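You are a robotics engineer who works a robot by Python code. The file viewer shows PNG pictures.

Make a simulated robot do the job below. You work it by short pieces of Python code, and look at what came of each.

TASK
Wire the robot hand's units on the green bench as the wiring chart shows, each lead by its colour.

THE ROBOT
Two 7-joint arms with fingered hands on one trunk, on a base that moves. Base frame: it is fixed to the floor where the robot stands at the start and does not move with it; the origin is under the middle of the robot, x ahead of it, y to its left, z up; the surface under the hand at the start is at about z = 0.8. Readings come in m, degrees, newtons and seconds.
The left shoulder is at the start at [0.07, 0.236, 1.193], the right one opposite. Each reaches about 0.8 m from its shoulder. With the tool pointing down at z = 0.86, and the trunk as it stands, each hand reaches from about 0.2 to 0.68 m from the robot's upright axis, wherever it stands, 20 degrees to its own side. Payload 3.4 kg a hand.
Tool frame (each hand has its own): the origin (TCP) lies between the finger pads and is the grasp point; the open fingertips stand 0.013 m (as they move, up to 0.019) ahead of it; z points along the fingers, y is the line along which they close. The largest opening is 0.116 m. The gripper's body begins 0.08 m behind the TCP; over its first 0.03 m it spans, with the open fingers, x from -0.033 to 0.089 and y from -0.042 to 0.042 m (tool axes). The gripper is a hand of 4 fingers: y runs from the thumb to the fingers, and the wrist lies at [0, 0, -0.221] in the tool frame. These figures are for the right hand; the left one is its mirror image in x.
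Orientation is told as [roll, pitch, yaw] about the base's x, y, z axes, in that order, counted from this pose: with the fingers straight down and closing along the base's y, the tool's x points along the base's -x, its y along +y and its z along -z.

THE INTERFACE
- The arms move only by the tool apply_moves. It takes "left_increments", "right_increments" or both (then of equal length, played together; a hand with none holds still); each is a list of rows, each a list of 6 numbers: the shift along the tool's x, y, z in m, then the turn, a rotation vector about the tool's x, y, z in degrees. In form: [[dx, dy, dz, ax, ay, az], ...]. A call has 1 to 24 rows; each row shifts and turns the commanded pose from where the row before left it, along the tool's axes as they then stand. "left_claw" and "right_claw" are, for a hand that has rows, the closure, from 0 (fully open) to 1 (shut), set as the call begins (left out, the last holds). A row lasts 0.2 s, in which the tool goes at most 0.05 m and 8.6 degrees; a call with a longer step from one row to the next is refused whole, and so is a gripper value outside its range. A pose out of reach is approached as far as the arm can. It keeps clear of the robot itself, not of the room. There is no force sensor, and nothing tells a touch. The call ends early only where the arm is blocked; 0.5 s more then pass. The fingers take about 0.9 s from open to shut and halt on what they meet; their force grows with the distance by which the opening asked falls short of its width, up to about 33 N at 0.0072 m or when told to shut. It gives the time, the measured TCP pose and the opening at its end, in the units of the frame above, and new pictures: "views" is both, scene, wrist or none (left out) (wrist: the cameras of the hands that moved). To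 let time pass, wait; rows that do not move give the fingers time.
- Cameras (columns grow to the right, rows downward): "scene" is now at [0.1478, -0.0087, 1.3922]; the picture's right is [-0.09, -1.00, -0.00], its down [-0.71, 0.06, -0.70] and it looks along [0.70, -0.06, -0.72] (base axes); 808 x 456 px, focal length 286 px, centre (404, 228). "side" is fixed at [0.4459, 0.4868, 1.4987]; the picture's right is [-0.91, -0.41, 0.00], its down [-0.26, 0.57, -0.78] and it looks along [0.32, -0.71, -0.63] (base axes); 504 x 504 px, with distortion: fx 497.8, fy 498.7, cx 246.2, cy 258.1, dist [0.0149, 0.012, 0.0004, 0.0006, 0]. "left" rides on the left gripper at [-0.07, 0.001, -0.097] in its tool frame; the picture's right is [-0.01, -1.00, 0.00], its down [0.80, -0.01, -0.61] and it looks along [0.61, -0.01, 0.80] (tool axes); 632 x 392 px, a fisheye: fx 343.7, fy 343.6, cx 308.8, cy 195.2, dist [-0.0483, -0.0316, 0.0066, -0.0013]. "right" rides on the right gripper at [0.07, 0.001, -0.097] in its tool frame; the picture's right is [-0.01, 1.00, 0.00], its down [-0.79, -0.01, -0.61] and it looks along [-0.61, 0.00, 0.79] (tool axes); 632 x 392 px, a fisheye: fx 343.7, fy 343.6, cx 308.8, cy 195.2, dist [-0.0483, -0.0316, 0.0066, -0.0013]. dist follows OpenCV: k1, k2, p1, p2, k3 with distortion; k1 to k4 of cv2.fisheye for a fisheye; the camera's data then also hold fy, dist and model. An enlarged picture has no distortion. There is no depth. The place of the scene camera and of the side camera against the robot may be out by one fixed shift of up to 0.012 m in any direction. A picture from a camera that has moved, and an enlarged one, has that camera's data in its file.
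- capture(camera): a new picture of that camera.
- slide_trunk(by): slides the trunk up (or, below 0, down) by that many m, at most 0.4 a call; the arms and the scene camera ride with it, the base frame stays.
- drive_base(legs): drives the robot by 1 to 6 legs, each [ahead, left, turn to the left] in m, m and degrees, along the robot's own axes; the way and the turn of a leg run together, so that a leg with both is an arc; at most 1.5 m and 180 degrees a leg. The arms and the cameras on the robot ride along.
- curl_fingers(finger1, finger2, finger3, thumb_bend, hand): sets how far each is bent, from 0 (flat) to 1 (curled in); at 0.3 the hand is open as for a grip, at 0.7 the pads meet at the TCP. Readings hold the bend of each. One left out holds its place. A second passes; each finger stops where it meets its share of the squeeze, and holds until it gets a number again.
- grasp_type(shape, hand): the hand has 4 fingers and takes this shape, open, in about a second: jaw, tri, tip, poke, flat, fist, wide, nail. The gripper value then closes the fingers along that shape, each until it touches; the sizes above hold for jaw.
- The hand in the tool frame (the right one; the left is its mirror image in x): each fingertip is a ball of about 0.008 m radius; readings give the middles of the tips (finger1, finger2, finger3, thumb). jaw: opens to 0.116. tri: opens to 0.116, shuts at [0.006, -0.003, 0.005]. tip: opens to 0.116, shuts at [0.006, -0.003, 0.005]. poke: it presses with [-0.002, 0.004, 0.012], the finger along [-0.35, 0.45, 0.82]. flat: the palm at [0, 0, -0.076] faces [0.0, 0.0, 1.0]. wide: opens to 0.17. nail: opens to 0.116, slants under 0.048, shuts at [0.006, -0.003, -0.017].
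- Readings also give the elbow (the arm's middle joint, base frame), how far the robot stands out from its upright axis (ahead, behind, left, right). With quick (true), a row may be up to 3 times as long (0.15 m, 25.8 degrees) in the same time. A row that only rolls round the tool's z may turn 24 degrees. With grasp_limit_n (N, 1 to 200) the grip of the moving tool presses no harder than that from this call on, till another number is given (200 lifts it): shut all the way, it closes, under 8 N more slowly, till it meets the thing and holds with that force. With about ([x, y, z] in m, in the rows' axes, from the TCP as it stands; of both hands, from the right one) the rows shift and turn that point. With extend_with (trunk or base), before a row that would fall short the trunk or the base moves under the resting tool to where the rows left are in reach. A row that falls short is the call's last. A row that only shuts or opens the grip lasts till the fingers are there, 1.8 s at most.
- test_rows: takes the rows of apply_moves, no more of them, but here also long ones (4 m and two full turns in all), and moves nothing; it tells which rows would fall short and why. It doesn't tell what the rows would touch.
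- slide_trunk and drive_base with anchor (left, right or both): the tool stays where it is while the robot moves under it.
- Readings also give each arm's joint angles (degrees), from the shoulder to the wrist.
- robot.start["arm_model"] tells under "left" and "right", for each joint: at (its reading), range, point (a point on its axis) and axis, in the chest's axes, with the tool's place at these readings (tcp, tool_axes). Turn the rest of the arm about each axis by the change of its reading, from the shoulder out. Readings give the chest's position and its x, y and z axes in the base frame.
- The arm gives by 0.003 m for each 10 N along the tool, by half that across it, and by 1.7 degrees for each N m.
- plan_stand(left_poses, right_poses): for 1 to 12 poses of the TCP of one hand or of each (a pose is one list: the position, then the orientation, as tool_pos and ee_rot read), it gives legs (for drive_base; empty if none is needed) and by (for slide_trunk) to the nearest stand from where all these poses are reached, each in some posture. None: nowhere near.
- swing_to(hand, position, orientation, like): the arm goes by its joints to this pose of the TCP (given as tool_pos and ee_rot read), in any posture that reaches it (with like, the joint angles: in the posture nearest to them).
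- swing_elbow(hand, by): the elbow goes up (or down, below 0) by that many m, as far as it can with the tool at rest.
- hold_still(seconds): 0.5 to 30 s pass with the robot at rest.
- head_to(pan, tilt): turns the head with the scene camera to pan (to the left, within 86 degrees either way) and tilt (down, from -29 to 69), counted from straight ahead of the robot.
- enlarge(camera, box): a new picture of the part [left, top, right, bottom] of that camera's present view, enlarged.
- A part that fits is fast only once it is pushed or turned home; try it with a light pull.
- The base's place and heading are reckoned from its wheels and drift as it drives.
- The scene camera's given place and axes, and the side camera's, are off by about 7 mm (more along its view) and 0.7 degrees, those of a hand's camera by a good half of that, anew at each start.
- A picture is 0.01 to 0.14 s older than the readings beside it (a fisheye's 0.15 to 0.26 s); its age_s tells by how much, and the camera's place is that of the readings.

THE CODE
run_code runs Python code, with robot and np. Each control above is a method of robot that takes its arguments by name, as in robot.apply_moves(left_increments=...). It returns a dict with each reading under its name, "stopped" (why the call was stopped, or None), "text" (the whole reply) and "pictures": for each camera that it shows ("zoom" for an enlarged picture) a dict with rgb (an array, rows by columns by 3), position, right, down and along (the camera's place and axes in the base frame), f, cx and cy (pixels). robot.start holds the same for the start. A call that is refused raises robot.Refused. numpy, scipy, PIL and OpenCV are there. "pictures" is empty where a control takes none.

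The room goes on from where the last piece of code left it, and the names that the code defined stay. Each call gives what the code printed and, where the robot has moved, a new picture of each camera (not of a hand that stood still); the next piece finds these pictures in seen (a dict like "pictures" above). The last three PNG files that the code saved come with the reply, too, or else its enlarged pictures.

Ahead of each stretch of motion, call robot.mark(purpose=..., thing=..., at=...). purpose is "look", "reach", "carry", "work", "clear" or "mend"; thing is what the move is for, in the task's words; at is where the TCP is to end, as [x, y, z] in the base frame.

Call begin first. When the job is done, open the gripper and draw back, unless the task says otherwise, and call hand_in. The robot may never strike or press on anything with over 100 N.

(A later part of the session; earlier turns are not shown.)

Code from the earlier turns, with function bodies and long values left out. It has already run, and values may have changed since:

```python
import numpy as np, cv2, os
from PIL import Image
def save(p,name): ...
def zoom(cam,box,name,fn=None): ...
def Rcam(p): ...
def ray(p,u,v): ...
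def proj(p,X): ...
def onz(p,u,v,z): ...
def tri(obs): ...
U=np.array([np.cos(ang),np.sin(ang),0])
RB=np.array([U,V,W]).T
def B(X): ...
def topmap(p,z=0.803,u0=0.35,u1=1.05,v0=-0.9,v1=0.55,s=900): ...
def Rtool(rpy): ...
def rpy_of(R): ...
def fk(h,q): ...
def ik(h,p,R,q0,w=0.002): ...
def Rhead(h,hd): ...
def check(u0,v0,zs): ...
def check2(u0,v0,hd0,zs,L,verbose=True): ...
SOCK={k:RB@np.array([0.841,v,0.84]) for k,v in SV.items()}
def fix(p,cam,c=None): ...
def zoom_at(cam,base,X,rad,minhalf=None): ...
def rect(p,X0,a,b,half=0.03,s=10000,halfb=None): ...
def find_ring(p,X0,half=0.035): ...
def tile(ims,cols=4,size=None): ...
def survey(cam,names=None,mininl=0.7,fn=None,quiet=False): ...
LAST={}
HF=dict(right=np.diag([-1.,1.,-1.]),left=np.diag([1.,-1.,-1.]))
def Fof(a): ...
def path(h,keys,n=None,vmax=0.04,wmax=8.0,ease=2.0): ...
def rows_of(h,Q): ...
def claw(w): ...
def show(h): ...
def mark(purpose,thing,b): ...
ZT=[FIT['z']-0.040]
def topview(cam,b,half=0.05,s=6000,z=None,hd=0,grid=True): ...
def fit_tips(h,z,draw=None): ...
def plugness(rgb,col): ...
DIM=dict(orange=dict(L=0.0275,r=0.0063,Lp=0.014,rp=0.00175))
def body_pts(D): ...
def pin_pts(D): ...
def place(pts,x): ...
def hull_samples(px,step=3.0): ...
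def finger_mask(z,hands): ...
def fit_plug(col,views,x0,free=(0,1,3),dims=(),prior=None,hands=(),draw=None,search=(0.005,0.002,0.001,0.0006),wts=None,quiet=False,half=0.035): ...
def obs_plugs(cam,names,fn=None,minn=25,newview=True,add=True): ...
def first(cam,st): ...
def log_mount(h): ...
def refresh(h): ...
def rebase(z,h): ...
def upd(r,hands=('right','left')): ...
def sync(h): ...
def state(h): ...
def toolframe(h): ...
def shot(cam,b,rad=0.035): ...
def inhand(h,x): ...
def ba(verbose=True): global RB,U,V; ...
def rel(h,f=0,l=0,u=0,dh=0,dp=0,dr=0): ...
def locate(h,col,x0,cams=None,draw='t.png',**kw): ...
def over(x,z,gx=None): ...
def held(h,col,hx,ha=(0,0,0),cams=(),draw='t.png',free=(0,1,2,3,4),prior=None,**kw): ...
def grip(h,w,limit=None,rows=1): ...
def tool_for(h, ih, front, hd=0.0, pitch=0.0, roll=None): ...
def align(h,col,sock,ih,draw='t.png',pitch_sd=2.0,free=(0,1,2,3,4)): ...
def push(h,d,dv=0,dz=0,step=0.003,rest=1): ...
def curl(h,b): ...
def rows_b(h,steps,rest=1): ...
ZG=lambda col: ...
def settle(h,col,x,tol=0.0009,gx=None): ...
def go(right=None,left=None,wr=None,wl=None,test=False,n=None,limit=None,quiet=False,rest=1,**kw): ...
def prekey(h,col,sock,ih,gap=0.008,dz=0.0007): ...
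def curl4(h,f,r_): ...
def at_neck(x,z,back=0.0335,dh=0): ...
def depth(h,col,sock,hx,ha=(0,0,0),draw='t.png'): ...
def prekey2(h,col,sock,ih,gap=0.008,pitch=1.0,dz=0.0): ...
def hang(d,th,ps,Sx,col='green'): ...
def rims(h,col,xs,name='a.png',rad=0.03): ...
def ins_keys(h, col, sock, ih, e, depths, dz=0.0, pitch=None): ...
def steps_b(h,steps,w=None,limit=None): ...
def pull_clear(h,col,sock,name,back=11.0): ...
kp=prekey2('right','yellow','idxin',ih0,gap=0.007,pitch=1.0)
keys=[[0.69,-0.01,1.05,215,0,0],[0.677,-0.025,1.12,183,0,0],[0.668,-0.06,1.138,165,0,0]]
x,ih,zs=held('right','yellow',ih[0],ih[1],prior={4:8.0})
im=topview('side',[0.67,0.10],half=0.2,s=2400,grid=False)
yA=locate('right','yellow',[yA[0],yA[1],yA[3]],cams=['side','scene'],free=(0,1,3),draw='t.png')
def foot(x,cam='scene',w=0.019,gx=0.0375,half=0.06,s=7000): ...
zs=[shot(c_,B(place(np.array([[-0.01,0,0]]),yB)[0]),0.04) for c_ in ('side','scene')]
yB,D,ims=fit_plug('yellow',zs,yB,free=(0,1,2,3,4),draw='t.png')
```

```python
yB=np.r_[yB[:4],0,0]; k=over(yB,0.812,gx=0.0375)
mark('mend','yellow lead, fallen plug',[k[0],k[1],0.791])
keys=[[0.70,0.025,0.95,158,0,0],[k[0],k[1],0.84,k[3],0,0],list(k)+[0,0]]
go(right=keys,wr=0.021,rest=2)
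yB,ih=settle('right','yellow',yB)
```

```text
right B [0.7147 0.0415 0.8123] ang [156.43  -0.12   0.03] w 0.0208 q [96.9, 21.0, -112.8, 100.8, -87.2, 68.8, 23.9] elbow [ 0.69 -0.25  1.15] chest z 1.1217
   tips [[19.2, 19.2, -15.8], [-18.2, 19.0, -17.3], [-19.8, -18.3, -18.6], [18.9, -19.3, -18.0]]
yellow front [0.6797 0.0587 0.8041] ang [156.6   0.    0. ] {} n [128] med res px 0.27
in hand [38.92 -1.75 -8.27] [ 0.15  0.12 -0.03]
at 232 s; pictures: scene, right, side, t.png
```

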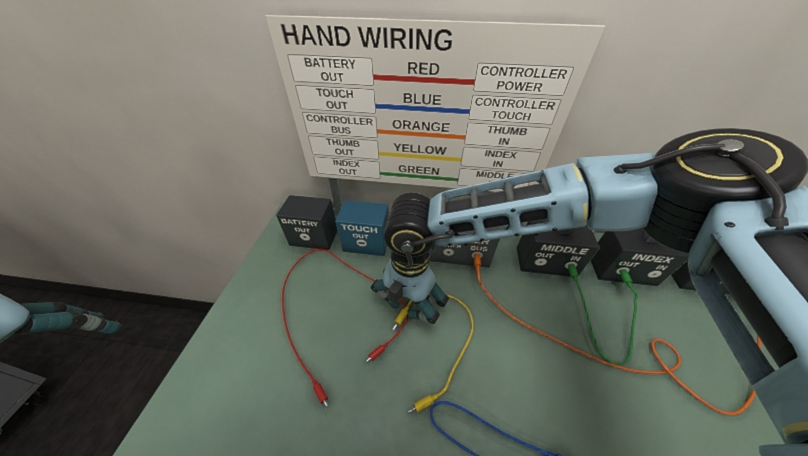

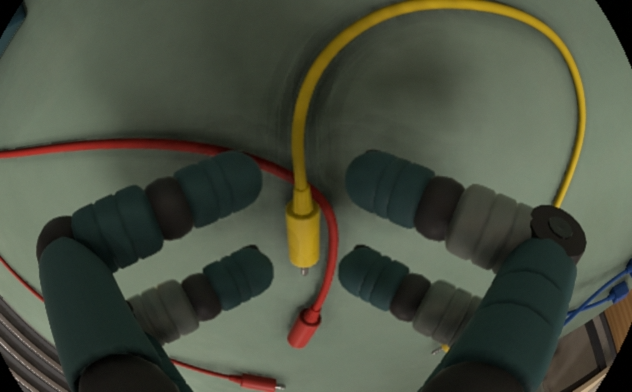

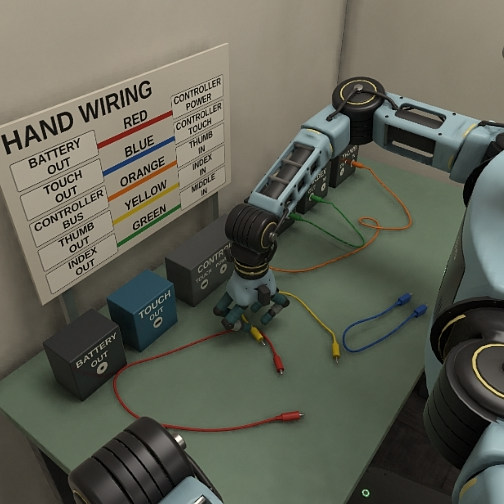

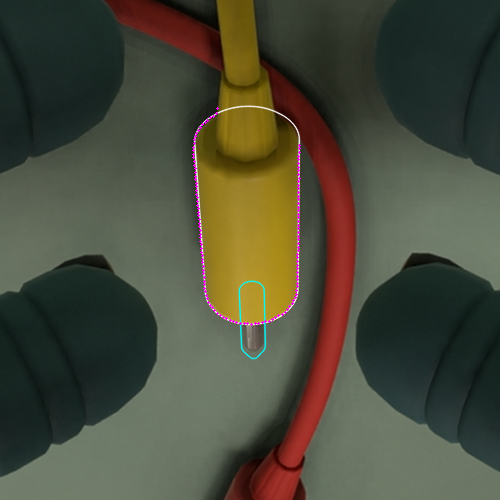

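```python
k=over(yB,0.7902,gx=0.039)
go(right=[list(k)+[0,0]],vmax=0.008,ease=1,rest=1)
grip('right',0.0055,limit=200,rows=4)
x,ih,zs=held('right','yellow',np.array([0.0375,0,0.016]),(0,2,0),prior={4:2.0})
```

```text
right B [0.7161 0.0437 0.7919] ang [156.39  -0.1   -0.12] w 0.0209 q [94.6, 19.9, -114.0, 98.9, -89.1, 66.9, 23.9] elbow [ 0.69 -0.24  1.13] chest z 1.1218
   tips [[19.2, 19.2, -15.8], [-18.2, 19.0, -17.3], [-19.8, -18.3, -18.6], [19.1, -18.3, -17.1]]
right B [0.7164 0.0432 0.7908] ang [156.41  -0.26  -0.12] w 0.0059 q [94.5, 19.9, -114.0, 98.8, -89.1, 66.9, 23.7] elbow [ 0.69 -0.24  1.13] chest z 1.1217
   tips [[18.9, 7.0, -19.6], [-18.8, 11.5, -18.2], [-19.3, -12.0, -18.1], [19.0, -9.3, -18.6]]
yellow front [0.6827 0.0581 0.8089] ang [154.    2.2  -0.1] {} n [49] med res px 0.47
in hand mm [36.89 -0.23 17.97] ang [-2.39  2.46 -0.01] clock 234.1
at 234 s; pictures: scene, right, side, t.png
```

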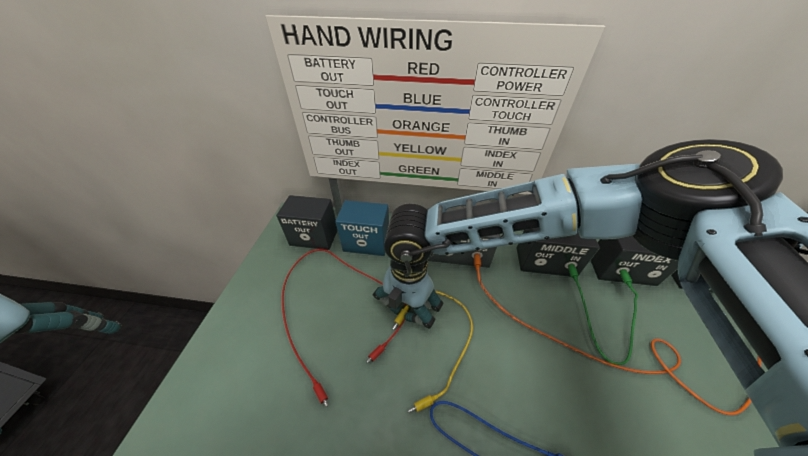

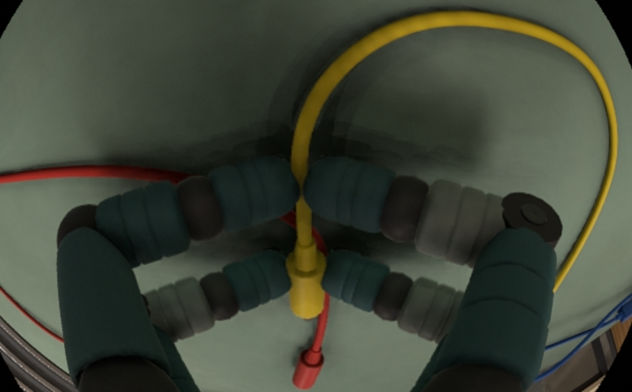

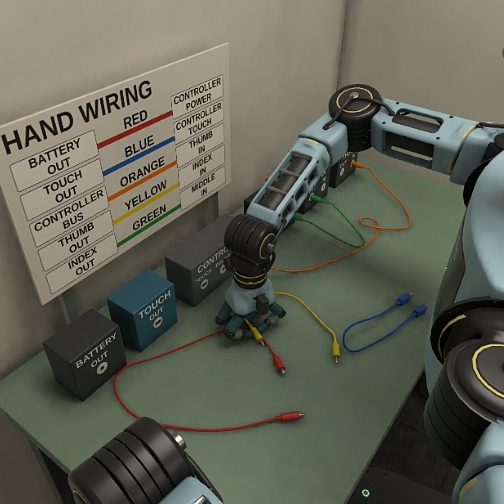

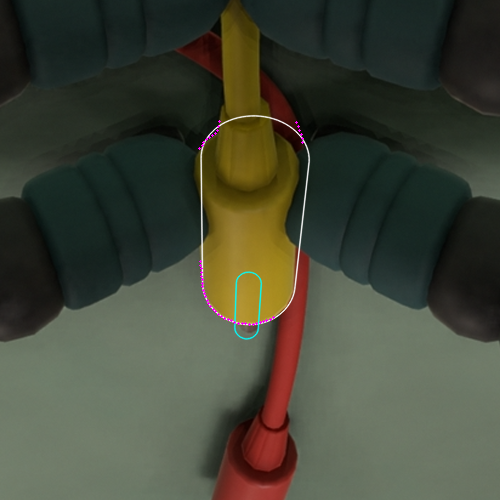

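```python
p,a,F=state('right'); b=B(p)
mark('carry','yellow plug to INDEX IN',kp)
keys=[[b[0],b[1],b[2]+0.012,a[0],0,0],[b[0]-0.004,b[1]-0.02,0.824,a[0]-9,0,0]]
go(right=keys,vmax=0.008,wmax=6,ease=1,rest=2)
x,ih,zs=held('right','yellow',np.array([0.037,0,0.014]),(0,5,0),prior={4:5.0})
z=rims('right','yellow',[x])
```

```text
right B [0.7111 0.0244 0.8243] ang [147.51   0.36  -0.02] w 0.0048 q [98.7, 24.8, -112.7, 105.4, -87.4, 69.8, 33.3] elbow [ 0.68 -0.27  1.15] chest z 1.1217
   tips [[19.3, 9.2, -18.0], [-18.9, 12.9, -17.0], [-19.1, -11.5, -16.4], [18.3, -9.4, -18.2]]
yellow front [0.6765 0.0473 0.836 ] ang [146.5   5.6  -0. ] {} n [57] med res px 0.17
in hand mm [41.42 -0.71 11.96] ang [-1.02  5.2   0.01] clock 236.2
at 236 s; pictures: scene, right, side, t.png, a.png
```

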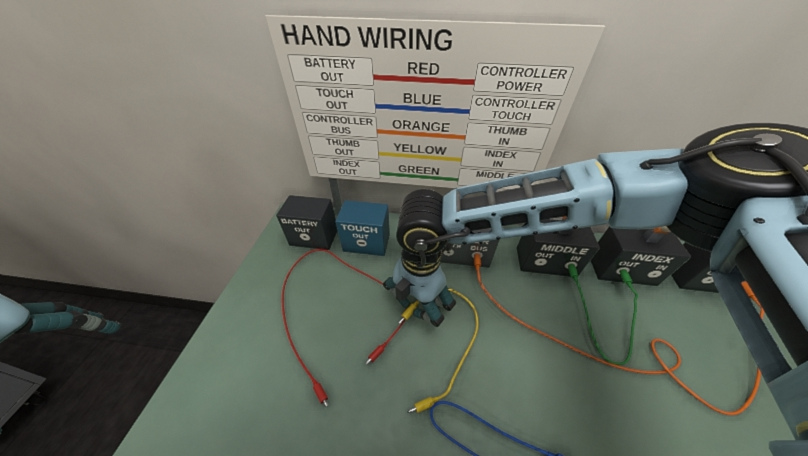

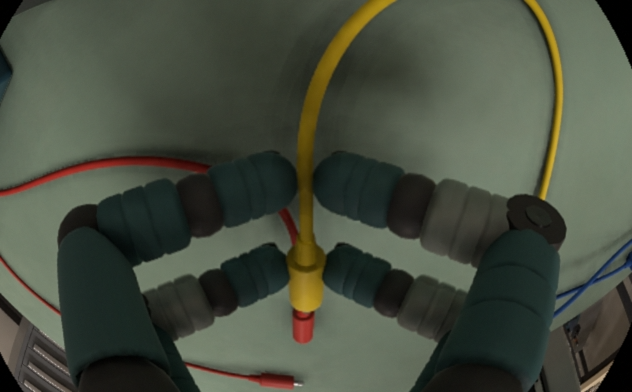

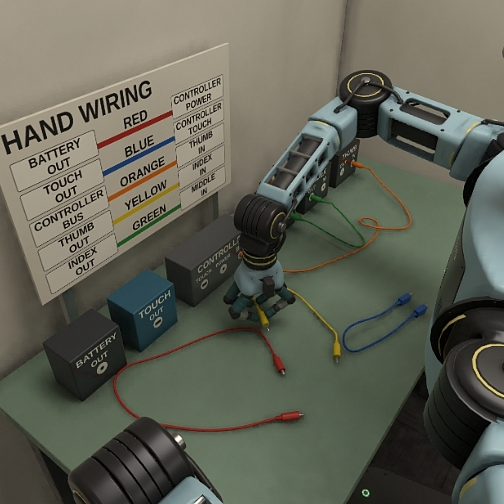

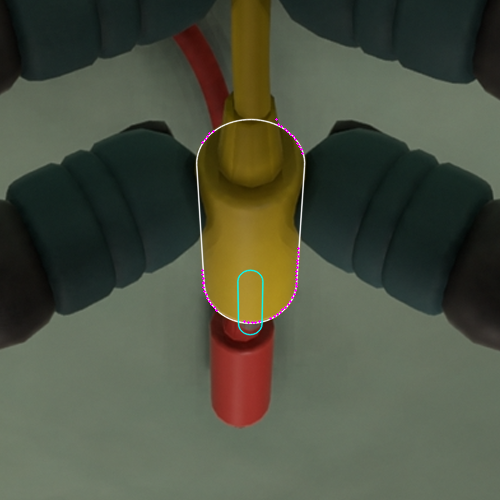

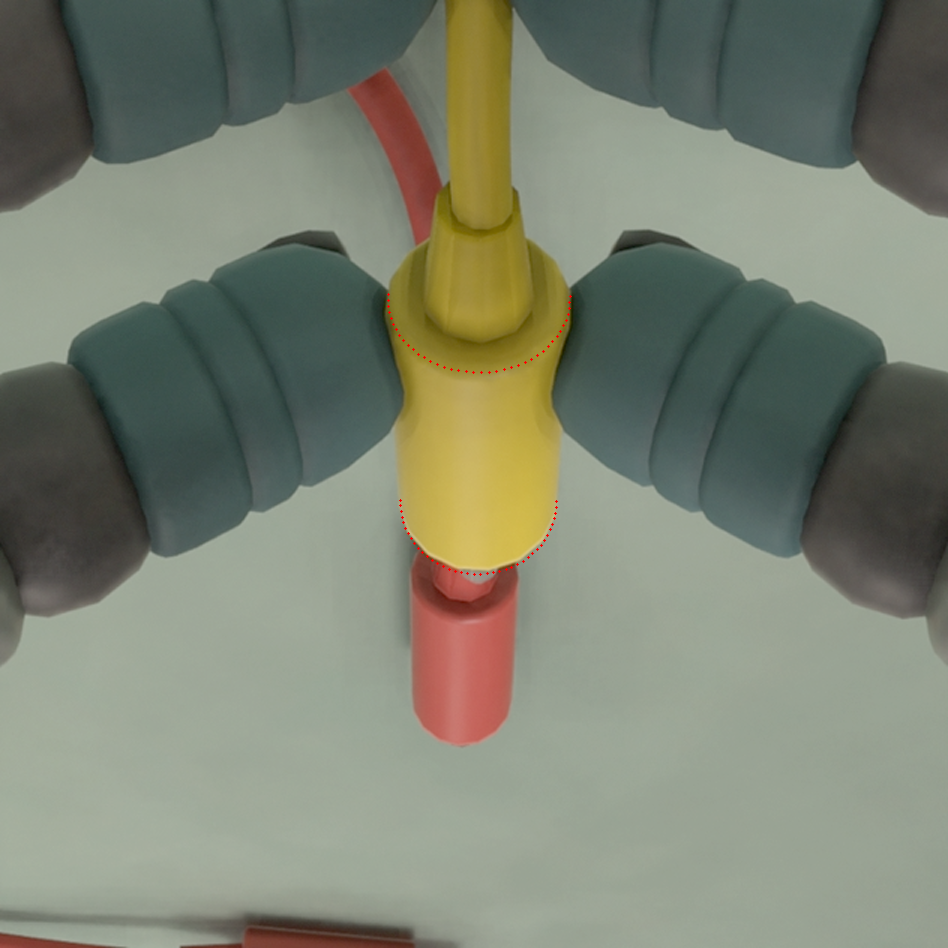

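```python
ih0=(np.array([0.040,-0.0005,0.0125]),np.array([-0.5,4.0,0.]))
kp=prekey2('right','yellow','idxin',ih0,gap=0.009,pitch=1.0); print(np.round(kp,4))
mark('carry','yellow plug to INDEX IN',kp)
keys=[[0.69,-0.08,0.836,115,0,0],[0.645,-0.22,0.838,70,-1,0],[0.655,-0.36,0.838,28,-2,0],[0.725,-0.43,0.833,5,-3,0],kp]
go(right=keys,vmax=0.018,wmax=7,ease=3,rest=2)
e,x,ih=align('right','yellow','idxin',ih0,pitch_sd=4.0)
z=rims('right','yellow',[x])
```

```text
[ 0.7745 -0.439   0.8265  0.5007 -2.9999 -0.0262]
right B [ 0.7727 -0.441   0.8258] ang [ 0.45 -2.94 -0.15] w 0.0058 q [108.6, 96.9, -120.0, 100.2, -95.2, 76.3, 106.4] elbow [ 0.47 -0.5   1.11] chest z 1.1235
   tips [[19.0, 11.1, -17.5], [-19.4, 11.0, -18.2], [-17.9, -10.8, -17.4], [19.0, -11.2, -18.4]]
yellow front [ 0.8116 -0.4414  0.8412] ang [ 0.1  3.3 -0.1] {} n [60] med res px 0.25
in hand mm [39.62 -0.74 13.4 ] ang [-0.29  6.2   0.01] clock 245.1
ring r 11.064 inl 0.84; seen-map mm plane [ 0.    0.39 -0.52] size [-0.55  0.39 -0.23]
tip - socket mm: by plane [-11.19  -2.62  -0.14] by size [-10.64  -2.62  -0.42] plug heading 0.1 pitch 3.3 roll -0.1
at 245 s; pictures: scene, right, side, t.png, a.png
```

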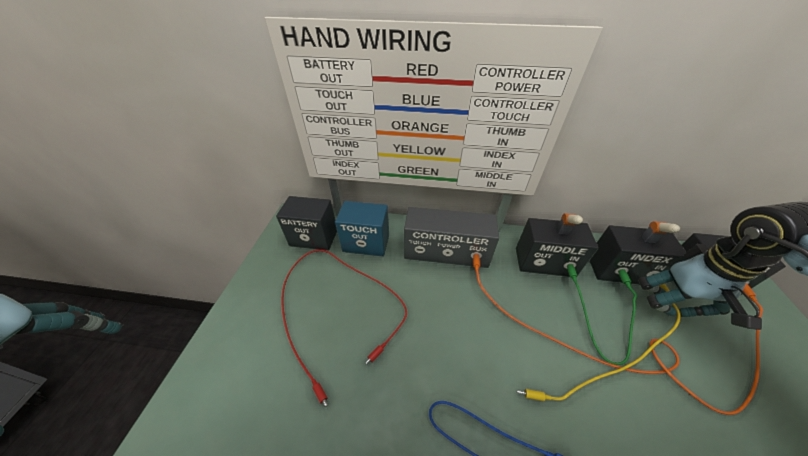

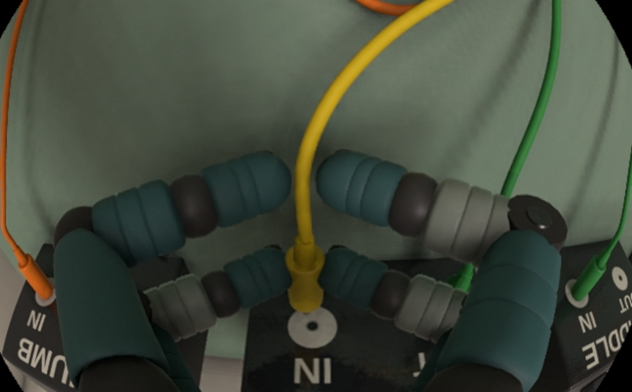

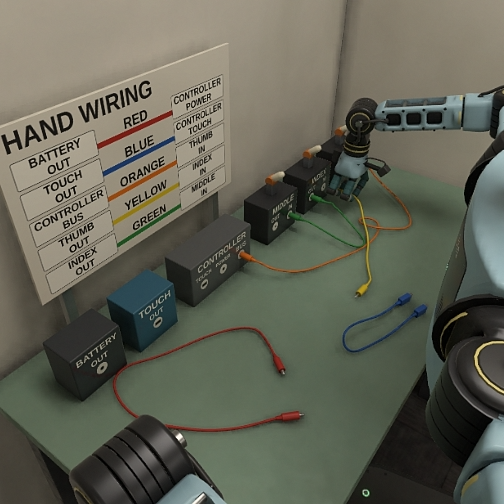

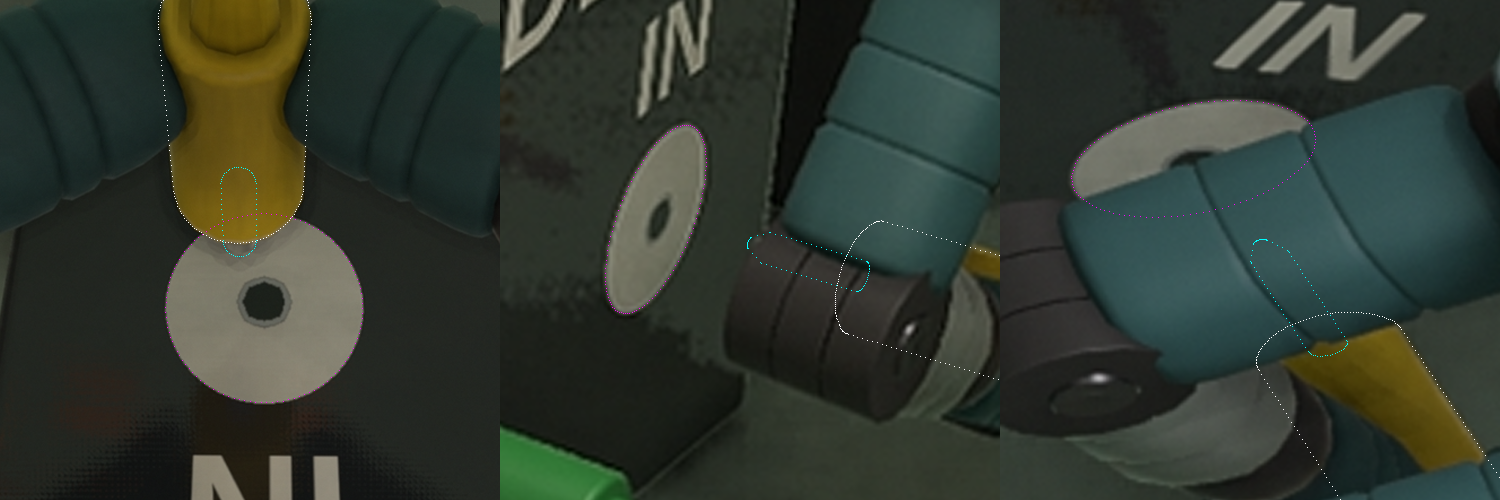

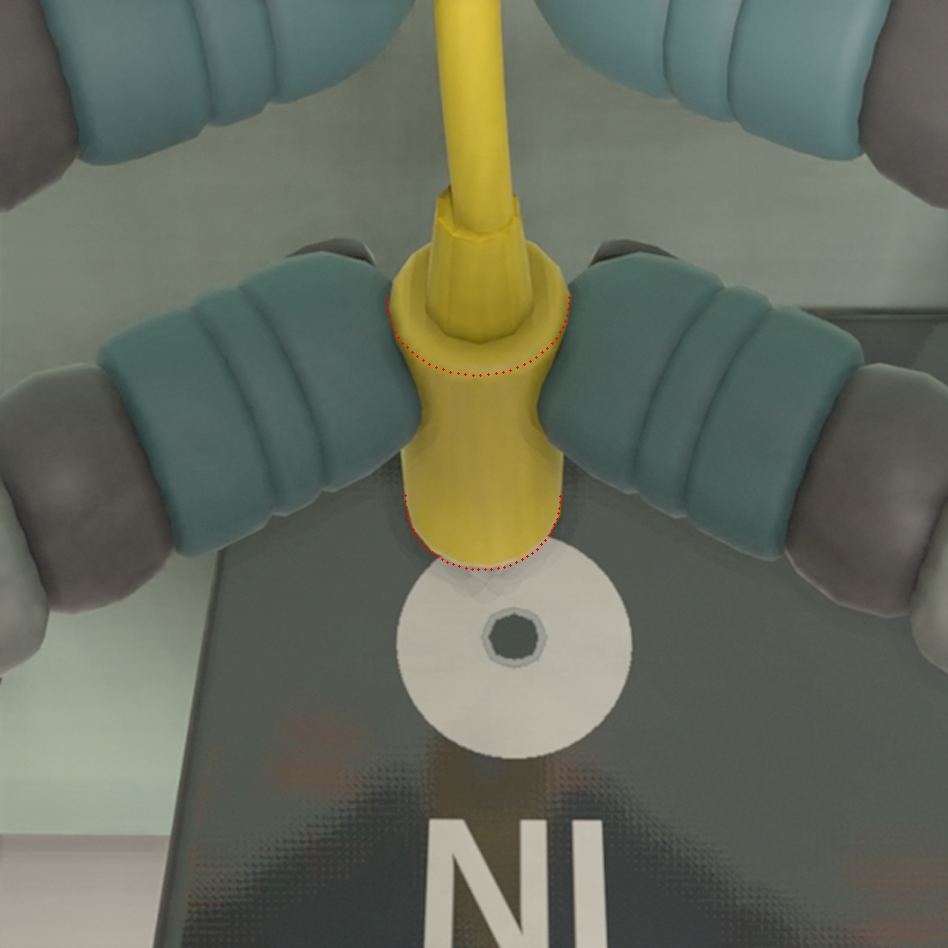

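```python
S=SOCK['idxin']
ks=ins_keys('right','yellow','idxin',ih,e,[-0.0055,-0.0025],dz=0.0,pitch=0.5); print(np.round(ks,4))
mark('work','yellow plug into INDEX IN',np.array(ks[-1][:3])+[0.007,0,0])
go(right=ks,vmax=0.003,wmax=1.5,ease=0.5,rest=2)
e,x,ih=align('right','yellow','idxin',ih,pitch_sd=2.0)
```

```text
[[ 0.7789 -0.4382  0.8236  0.2928 -5.7009 -0.0291]
 [ 0.7819 -0.4382  0.8236  0.2928 -5.7009 -0.0291]]
right B [ 0.7829 -0.4376  0.8245] ang [-0.01 -5.54  0.22] w 0.0057 q [108.1, 96.9, -120.1, 100.6, -95.9, 73.1, 107.4] elbow [ 0.47 -0.5   1.11] chest z 1.1235
   tips [[19.0, 11.1, -17.5], [-19.4, 11.0, -18.2], [-17.9, -10.8, -17.4], [19.0, -11.2, -18.4]]
yellow front [ 0.8212 -0.4383  0.8414] ang [-0.3  0.5  0.3] {} n [61] med res px 0.25
in hand mm [39.76 -0.59 13.15] ang [-0.33  6.01  0.01] clock 246.6
ring r 10.959 inl 0.77; seen-map mm plane [ 0.   -0.03  0.78] size [ 0.75 -0.04  0.41]
tip - socket mm: by plane [-1.61  0.82 -0.59] by size [-2.36  0.84 -0.22] plug heading -0.3 pitch 0.5 roll 0.3
at 247 s; pictures: scene, right, side, t.png
```

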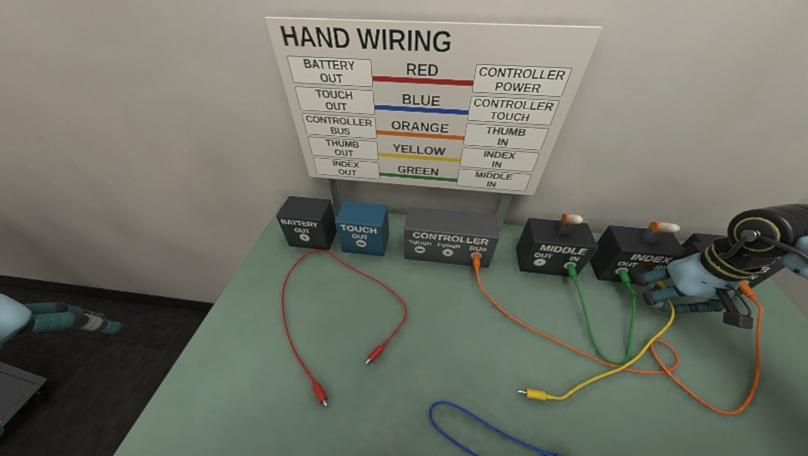

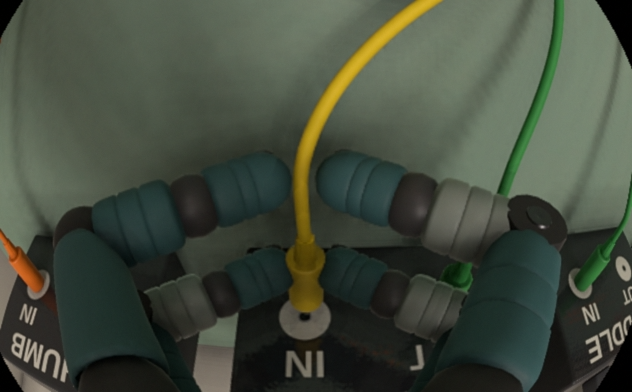

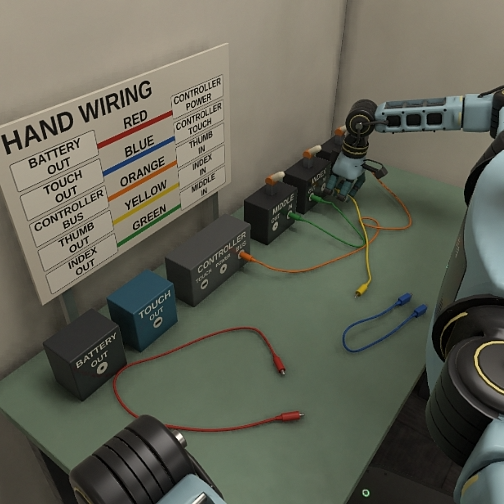

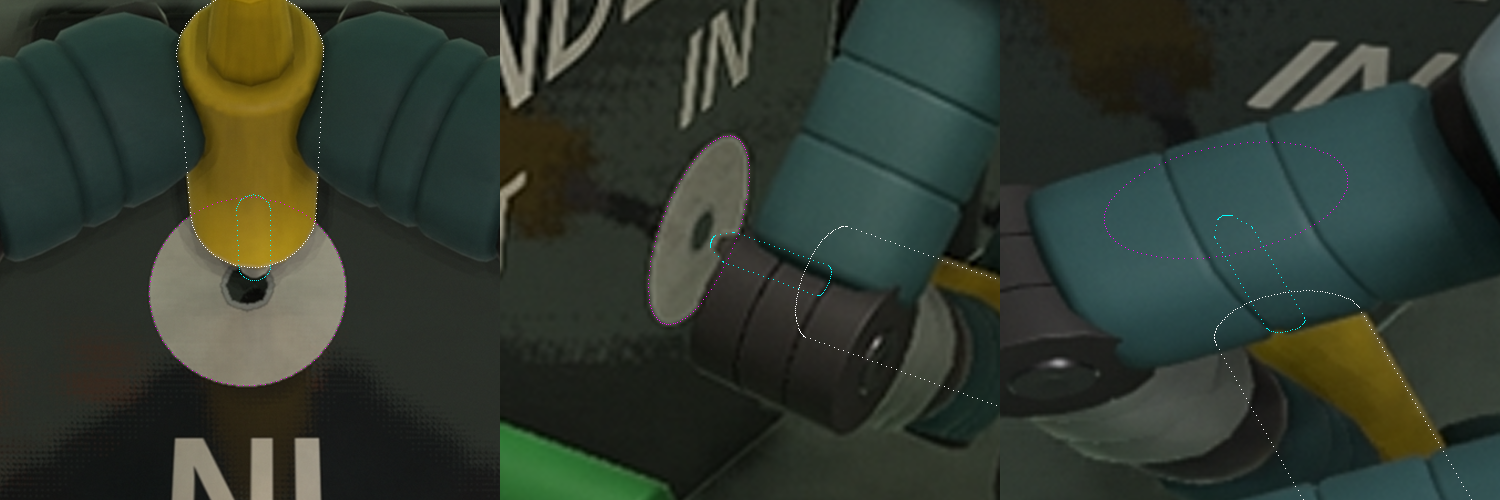

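```python
r=rows_b('right',[[0.5,-0.8,0.45],[1.5,0,0],[1.8,0,0],[1.8,0,0],[1.4,0,0]],rest=2)
x,ih=depth('right','yellow','idxin',ih[0],ih[1],draw=None)
z=rims('right','yellow',[x])
```

```text
right B [ 0.7881 -0.4371  0.8245] ang [-0.09 -5.57  0.23] w 0.0057 q [107.9, 95.4, -120.2, 99.0, -95.1, 72.6, 107.0] elbow [ 0.47 -0.49  1.11] chest z 1.1235
   tips [[19.0, 11.1, -17.5], [-19.4, 11.0, -18.2], [-17.9, -10.8, -17.4], [19.0, -11.2, -18.4]]
   moved mm [5.17 0.53 0.07] asked [ 7.   -0.8   0.45]
yellow front [ 0.8275 -0.4379  0.841 ] ang [-0.5 -1.   0.3] {} n [59] med res px 0.24
in hand mm [40.83 -0.7  12.61] ang [-0.48  4.59 -0.01] clock 248.1
ring r 11.03 inl 0.77; front - face (mm): [array([-9.82,  0.15,  0.  ]), array([-9.81,  0.15,  0.  ])] raw [-9.33  0.14 -0.27]
at 248 s; pictures: scene, right, side, a.png
```

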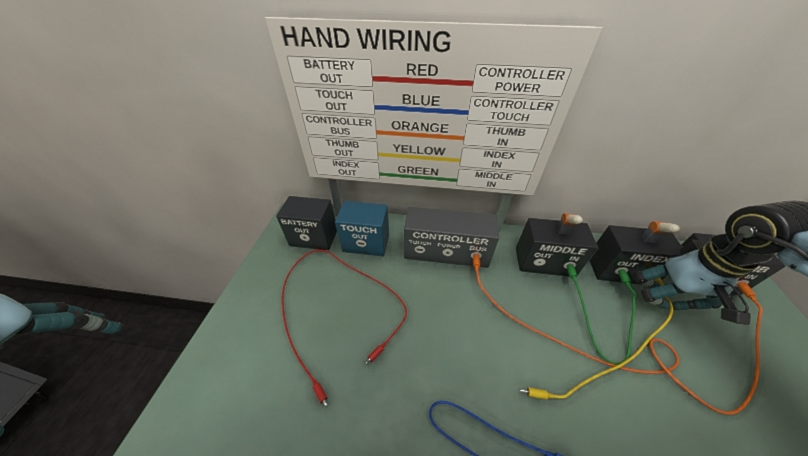

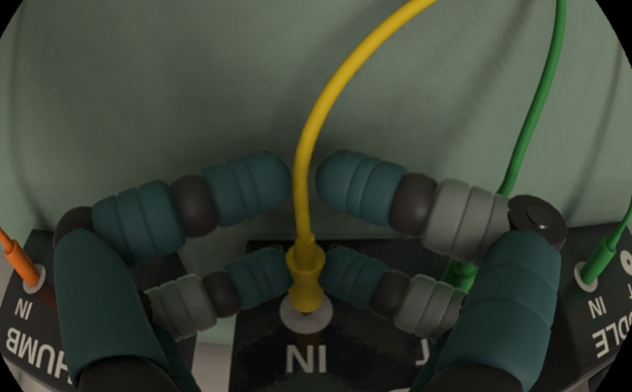

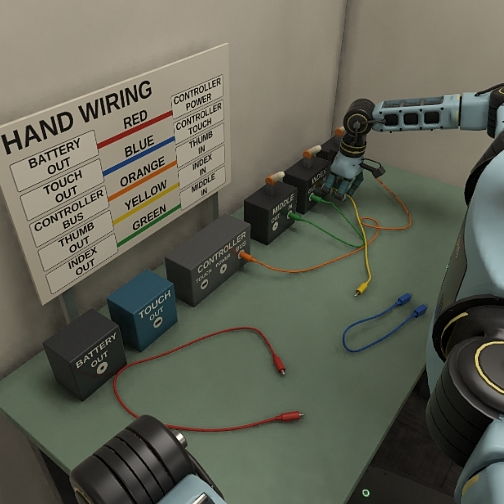

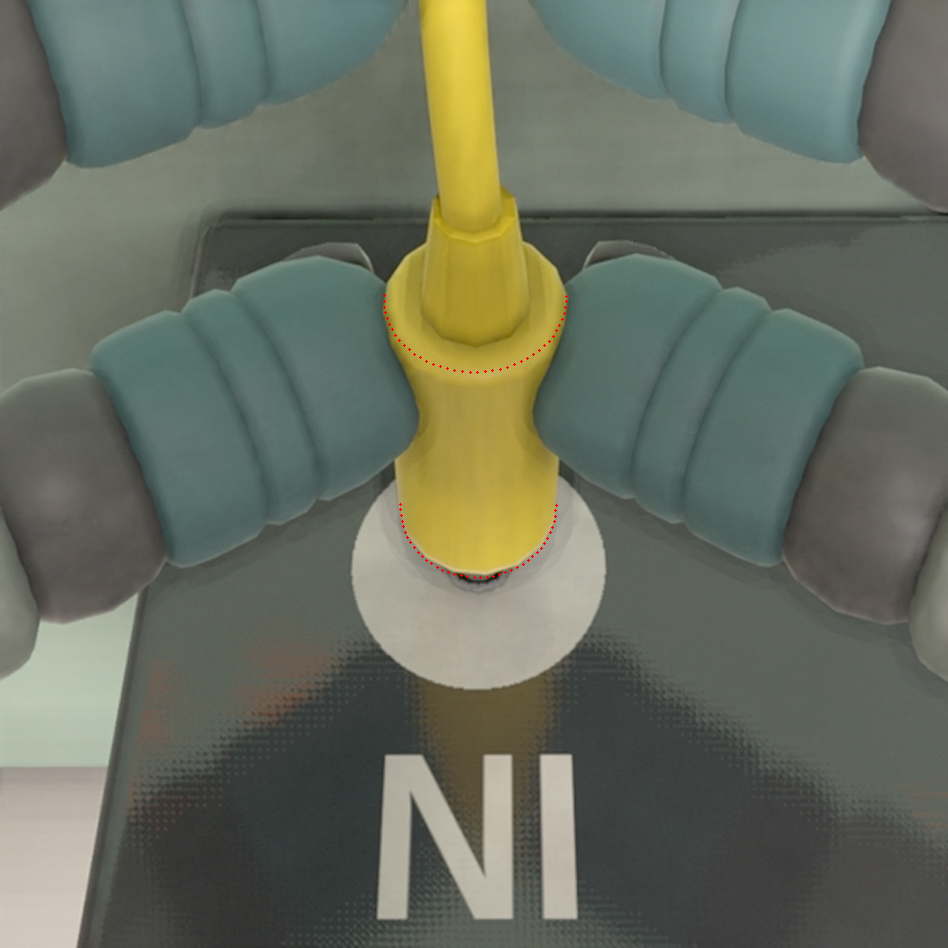

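```python
r=rows_b('right',[[1.3,0,0.2],[1.2,0,0]],rest=2)
x,ih=depth('right','yellow','idxin',ih[0],ih[1],draw=None)
z=rims('right','yellow',[x])
```

```text
right B [ 0.7906 -0.4381  0.825 ] ang [ 0.   -5.6   0.25] w 0.0057 q [107.8, 95.0, -120.2, 98.6, -94.9, 72.5, 107.0] elbow [ 0.47 -0.5   1.11] chest z 1.1235
   tips [[19.0, 11.1, -17.5], [-19.4, 11.0, -18.2], [-17.9, -10.8, -17.4], [19.0, -11.2, -18.4]]
   moved mm [ 2.5  -0.96  0.52] asked [2.5 0.  0.2]
yellow front [ 0.83  -0.439  0.841] ang [-0.8 -0.1  0.3] {} n [57] med res px 0.23
in hand mm [40.84 -0.93 12.04] ang [-0.88  5.5  -0.05] clock 249.0
ring r 10.96 inl 0.72; front - face (mm): [array([-7.72,  0.21,  0.  ]), array([-7.76,  0.21,  0.  ])] raw [-6.77  0.19 -0.54]
at 249 s; pictures: scene, side, a.png
```

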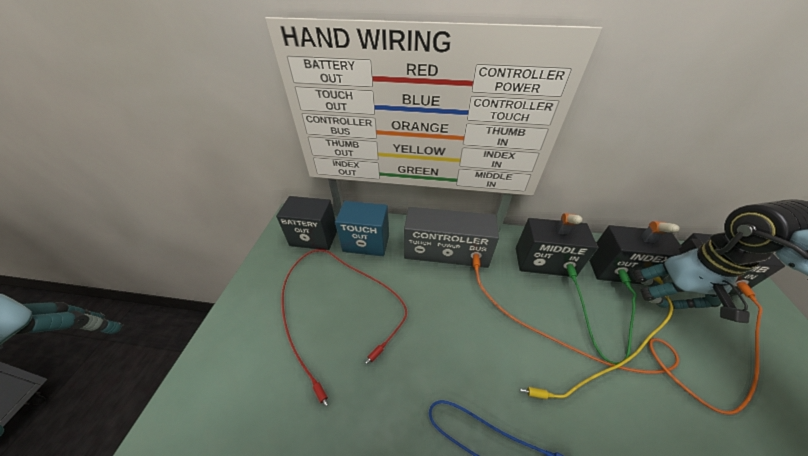

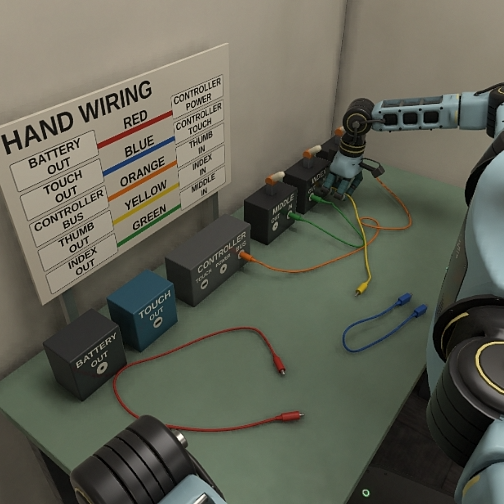

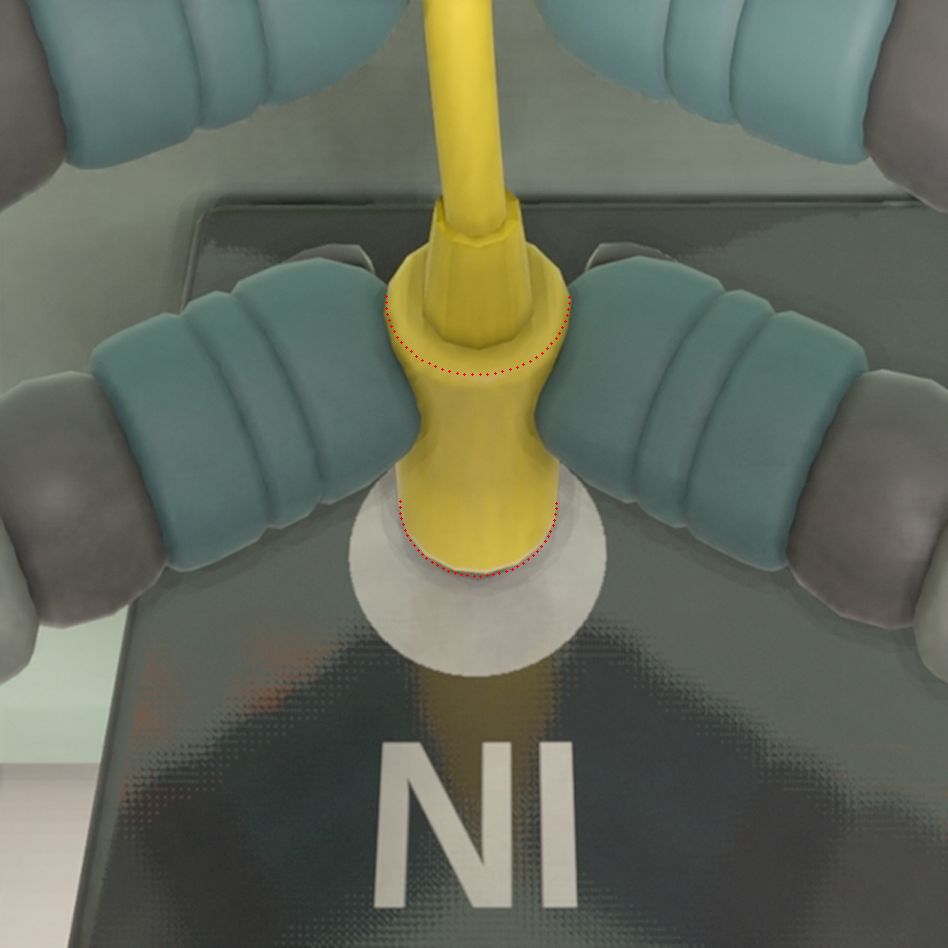

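```python
b=B(state('right')[0]); mark('work','yellow plug in INDEX IN',b+[-0.012,0,-0.0058])
steps_b('right',[[0,0,0],[0,0,0],[-3,0,-1.5],[-5.5,-0.2,-2.8],[-3,-0.1,-1.5],[0,0,0]],w=0.019)
def hung(h,col,sock,d0=0.005):
    S=SOCK[sock]; Sx=find_ring(shot(h,B(S),0.02),S,0.022)['X']
    ihh=inhand(h,hang(d0,-3,0,Sx,col)); x,ih,zs=held(h,col,ihh[0],ihh[1],prior={4:5.0})
    c=zs[0]['position']; P=RB@x[:3]; Fp=Fof(x[3:6])
    def f(t): 
        Q=c+(P-c)*t; s=((Sx-Q)@U)/(Fp[:,0]@U); return (Q+Fp[:,0]*s-Sx)[2]+0.00015
    t=1-f(1)/((f(1.01)-f(1))/0.01); Q=c+(P-c)*t; sh=Q-Fp[:,0]*DIM[col]['L']
    p,a,F=state(h); T=p+np.array(LAST[h+'_fingertips'])@(F@HF[h]).T; ball=(T[1]+T[2])/2
    print('depth %.1f pitch %.1f heading %.1f | shoulder - socket'%((DIM[col]['Lp']+B(Q-Sx)[0])*1000,x[4],x[3]),(B(sh-Sx)*1000).round(1),'| balls - shoulder',(B(ball-sh)*1000).round(1),'| balls - socket',(B(ball-Sx)*1000).round(1))
    return B(ball-sh),B(sh-Sx)
bs,ss=hung('right','yellow','idxin')
```

```text
right B [ 0.7799 -0.4378  0.8185] ang [-0.02 -5.61  0.24] w 0.0192 q [107.0, 97.2, -120.0, 100.7, -96.1, 72.1, 107.3] elbow [ 0.47 -0.5   1.11] chest z 1.1236
   tips [[19.3, 17.8, -16.5], [-18.4, 17.4, -18.1], [-18.9, -17.5, -18.2], [18.6, -17.6, -17.6]]
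yellow front [ 0.8252 -0.4385  0.8392] ang [-0.2 -4.5 -0. ] {} n [137] med res px 0.24
in hand mm [47.17 -0.58 16.15] ang [-0.15  1.16 -0.25] clock 250.9
depth 4.2 pitch -4.5 heading -0.2 | shoulder - socket [-37.8   0.1  -3.1] | balls - shoulder [-2.4  0.5  2.3] | balls - socket [-40.1   0.6  -0.8]
at 251 s; pictures: scene, right, side, t.png
```

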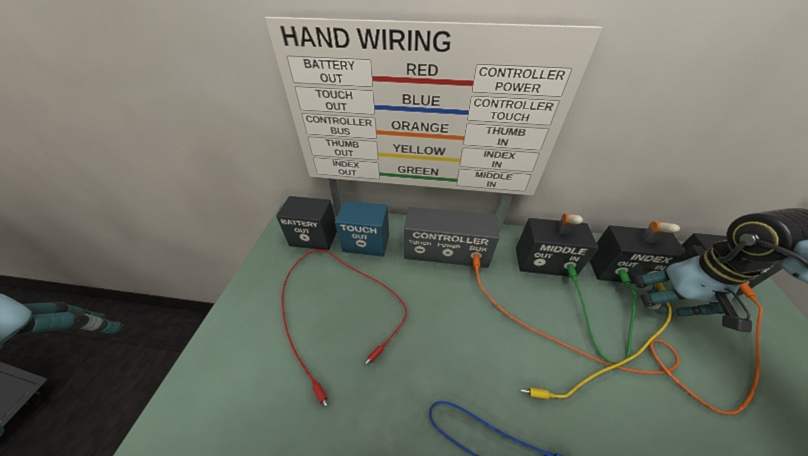

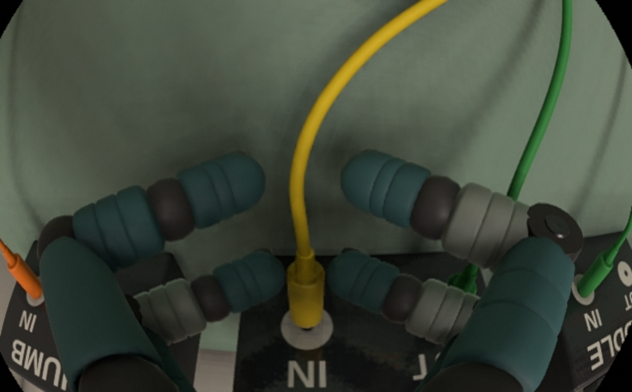

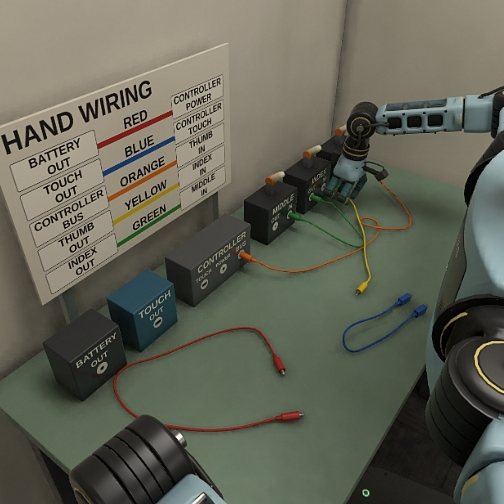

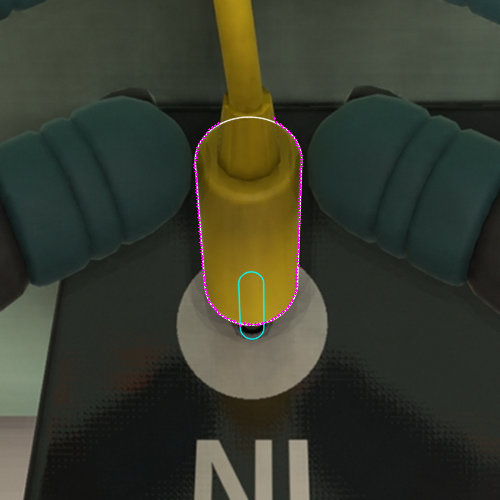

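```python
steps_b('right',[[-1.5,-0.5,-2.7]])
steps_b('right',[[0,0,0]]*4,w=0.003)
b=B(state('right')[0]); mark('work','yellow plug into INDEX IN',b+[0.012,0,0.0035])
r=rows_b('right',[[0.4,0,1.5],[0.9,0,1.2],[1.4,0,0.4],[1.5,0,0]],rest=2)
def chk(h,col,sock,hx,ha):
    S=SOCK[sock]; x,ih=depth(h,col,sock,hx,ha,draw=None); Sx=find_ring(shot(h,B(S),0.02),S,0.022)['X']
    c=shot(h,B(S),0.02)['position']; P=RB@x[:3]; Q=c+(P-c)*(Sx[2]-c[2])/(P[2]-c[2]); d=DIM[col]['Lp']+B(Q-Sx)[0]
    p,a,F=state(h); T=p+np.array(LAST[h+'_fingertips'])@(F@HF[h]).T; print('depth %.1f balls - socket'%(d*1000),(B((T[1]+T[2])/2-Sx)*1000).round(1))
    rims(h,col,[hang(d,t,0.,Sx,col) for t in (0,-2)]); return x,ih
x,ih=chk('right','yellow','idxin',[0.0505,0,0.016],(0,5,0))
```

```text
right B [ 0.7793 -0.439   0.8162] ang [ 0.02 -5.63  0.25] w 0.0195 q [106.8, 97.3, -120.2, 100.8, -96.2, 71.7, 107.3] elbow [ 0.46 -0.5   1.11] chest z 1.1236
   tips [[19.3, 17.8, -16.5], [-19.2, 16.6, -17.1], [-19.3, -18.6, -18.1], [18.6, -17.6, -17.6]]
right B [ 0.779  -0.4375  0.8158] ang [-0.   -5.62  0.26] w 0.002 q [106.7, 97.4, -120.2, 100.9, -96.3, 71.6, 107.3] elbow [ 0.46 -0.5   1.11] chest z 1.1236
   tips [[19.2, 7.6, -17.9], [-18.9, 9.2, -16.5], [-19.0, -9.5, -18.2], [18.0, -7.9, -17.7]]
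right B [ 0.7814 -0.4397  0.8183] ang [ 0.05 -5.62  0.25] w 0.0008 q [106.8, 96.7, -119.8, 100.3, -95.8, 72.0, 107.1] elbow [ 0.47 -0.5   1.11] chest z 1.1237
   tips [[18.9, 9.1, -17.3], [-18.9, 9.2, -16.5], [-19.3, -10.0, -16.7], [19.5, -9.0, -16.9]]
   moved mm [ 2.33 -2.17  2.5 ] asked [4.2 0.  3.1]
yellow front [ 0.8313 -0.44    0.8401] ang [0.5 2.3 0.2] {} n [75] med res px 0.21
in hand mm [51.81 -0.29 16.82] ang [0.39 7.9  0.04] clock 255.2
ring r 11.06 inl 0.75; front - face (mm): [array([-5.83, -0.11,  0.  ]), array([-5.81, -0.11,  0.  ])] raw [-5.52 -0.11 -0.15]
depth 8.2 balls - socket [-38.1  -0.2  -3.6]
at 255 s; pictures: scene, right, side, a.png
```

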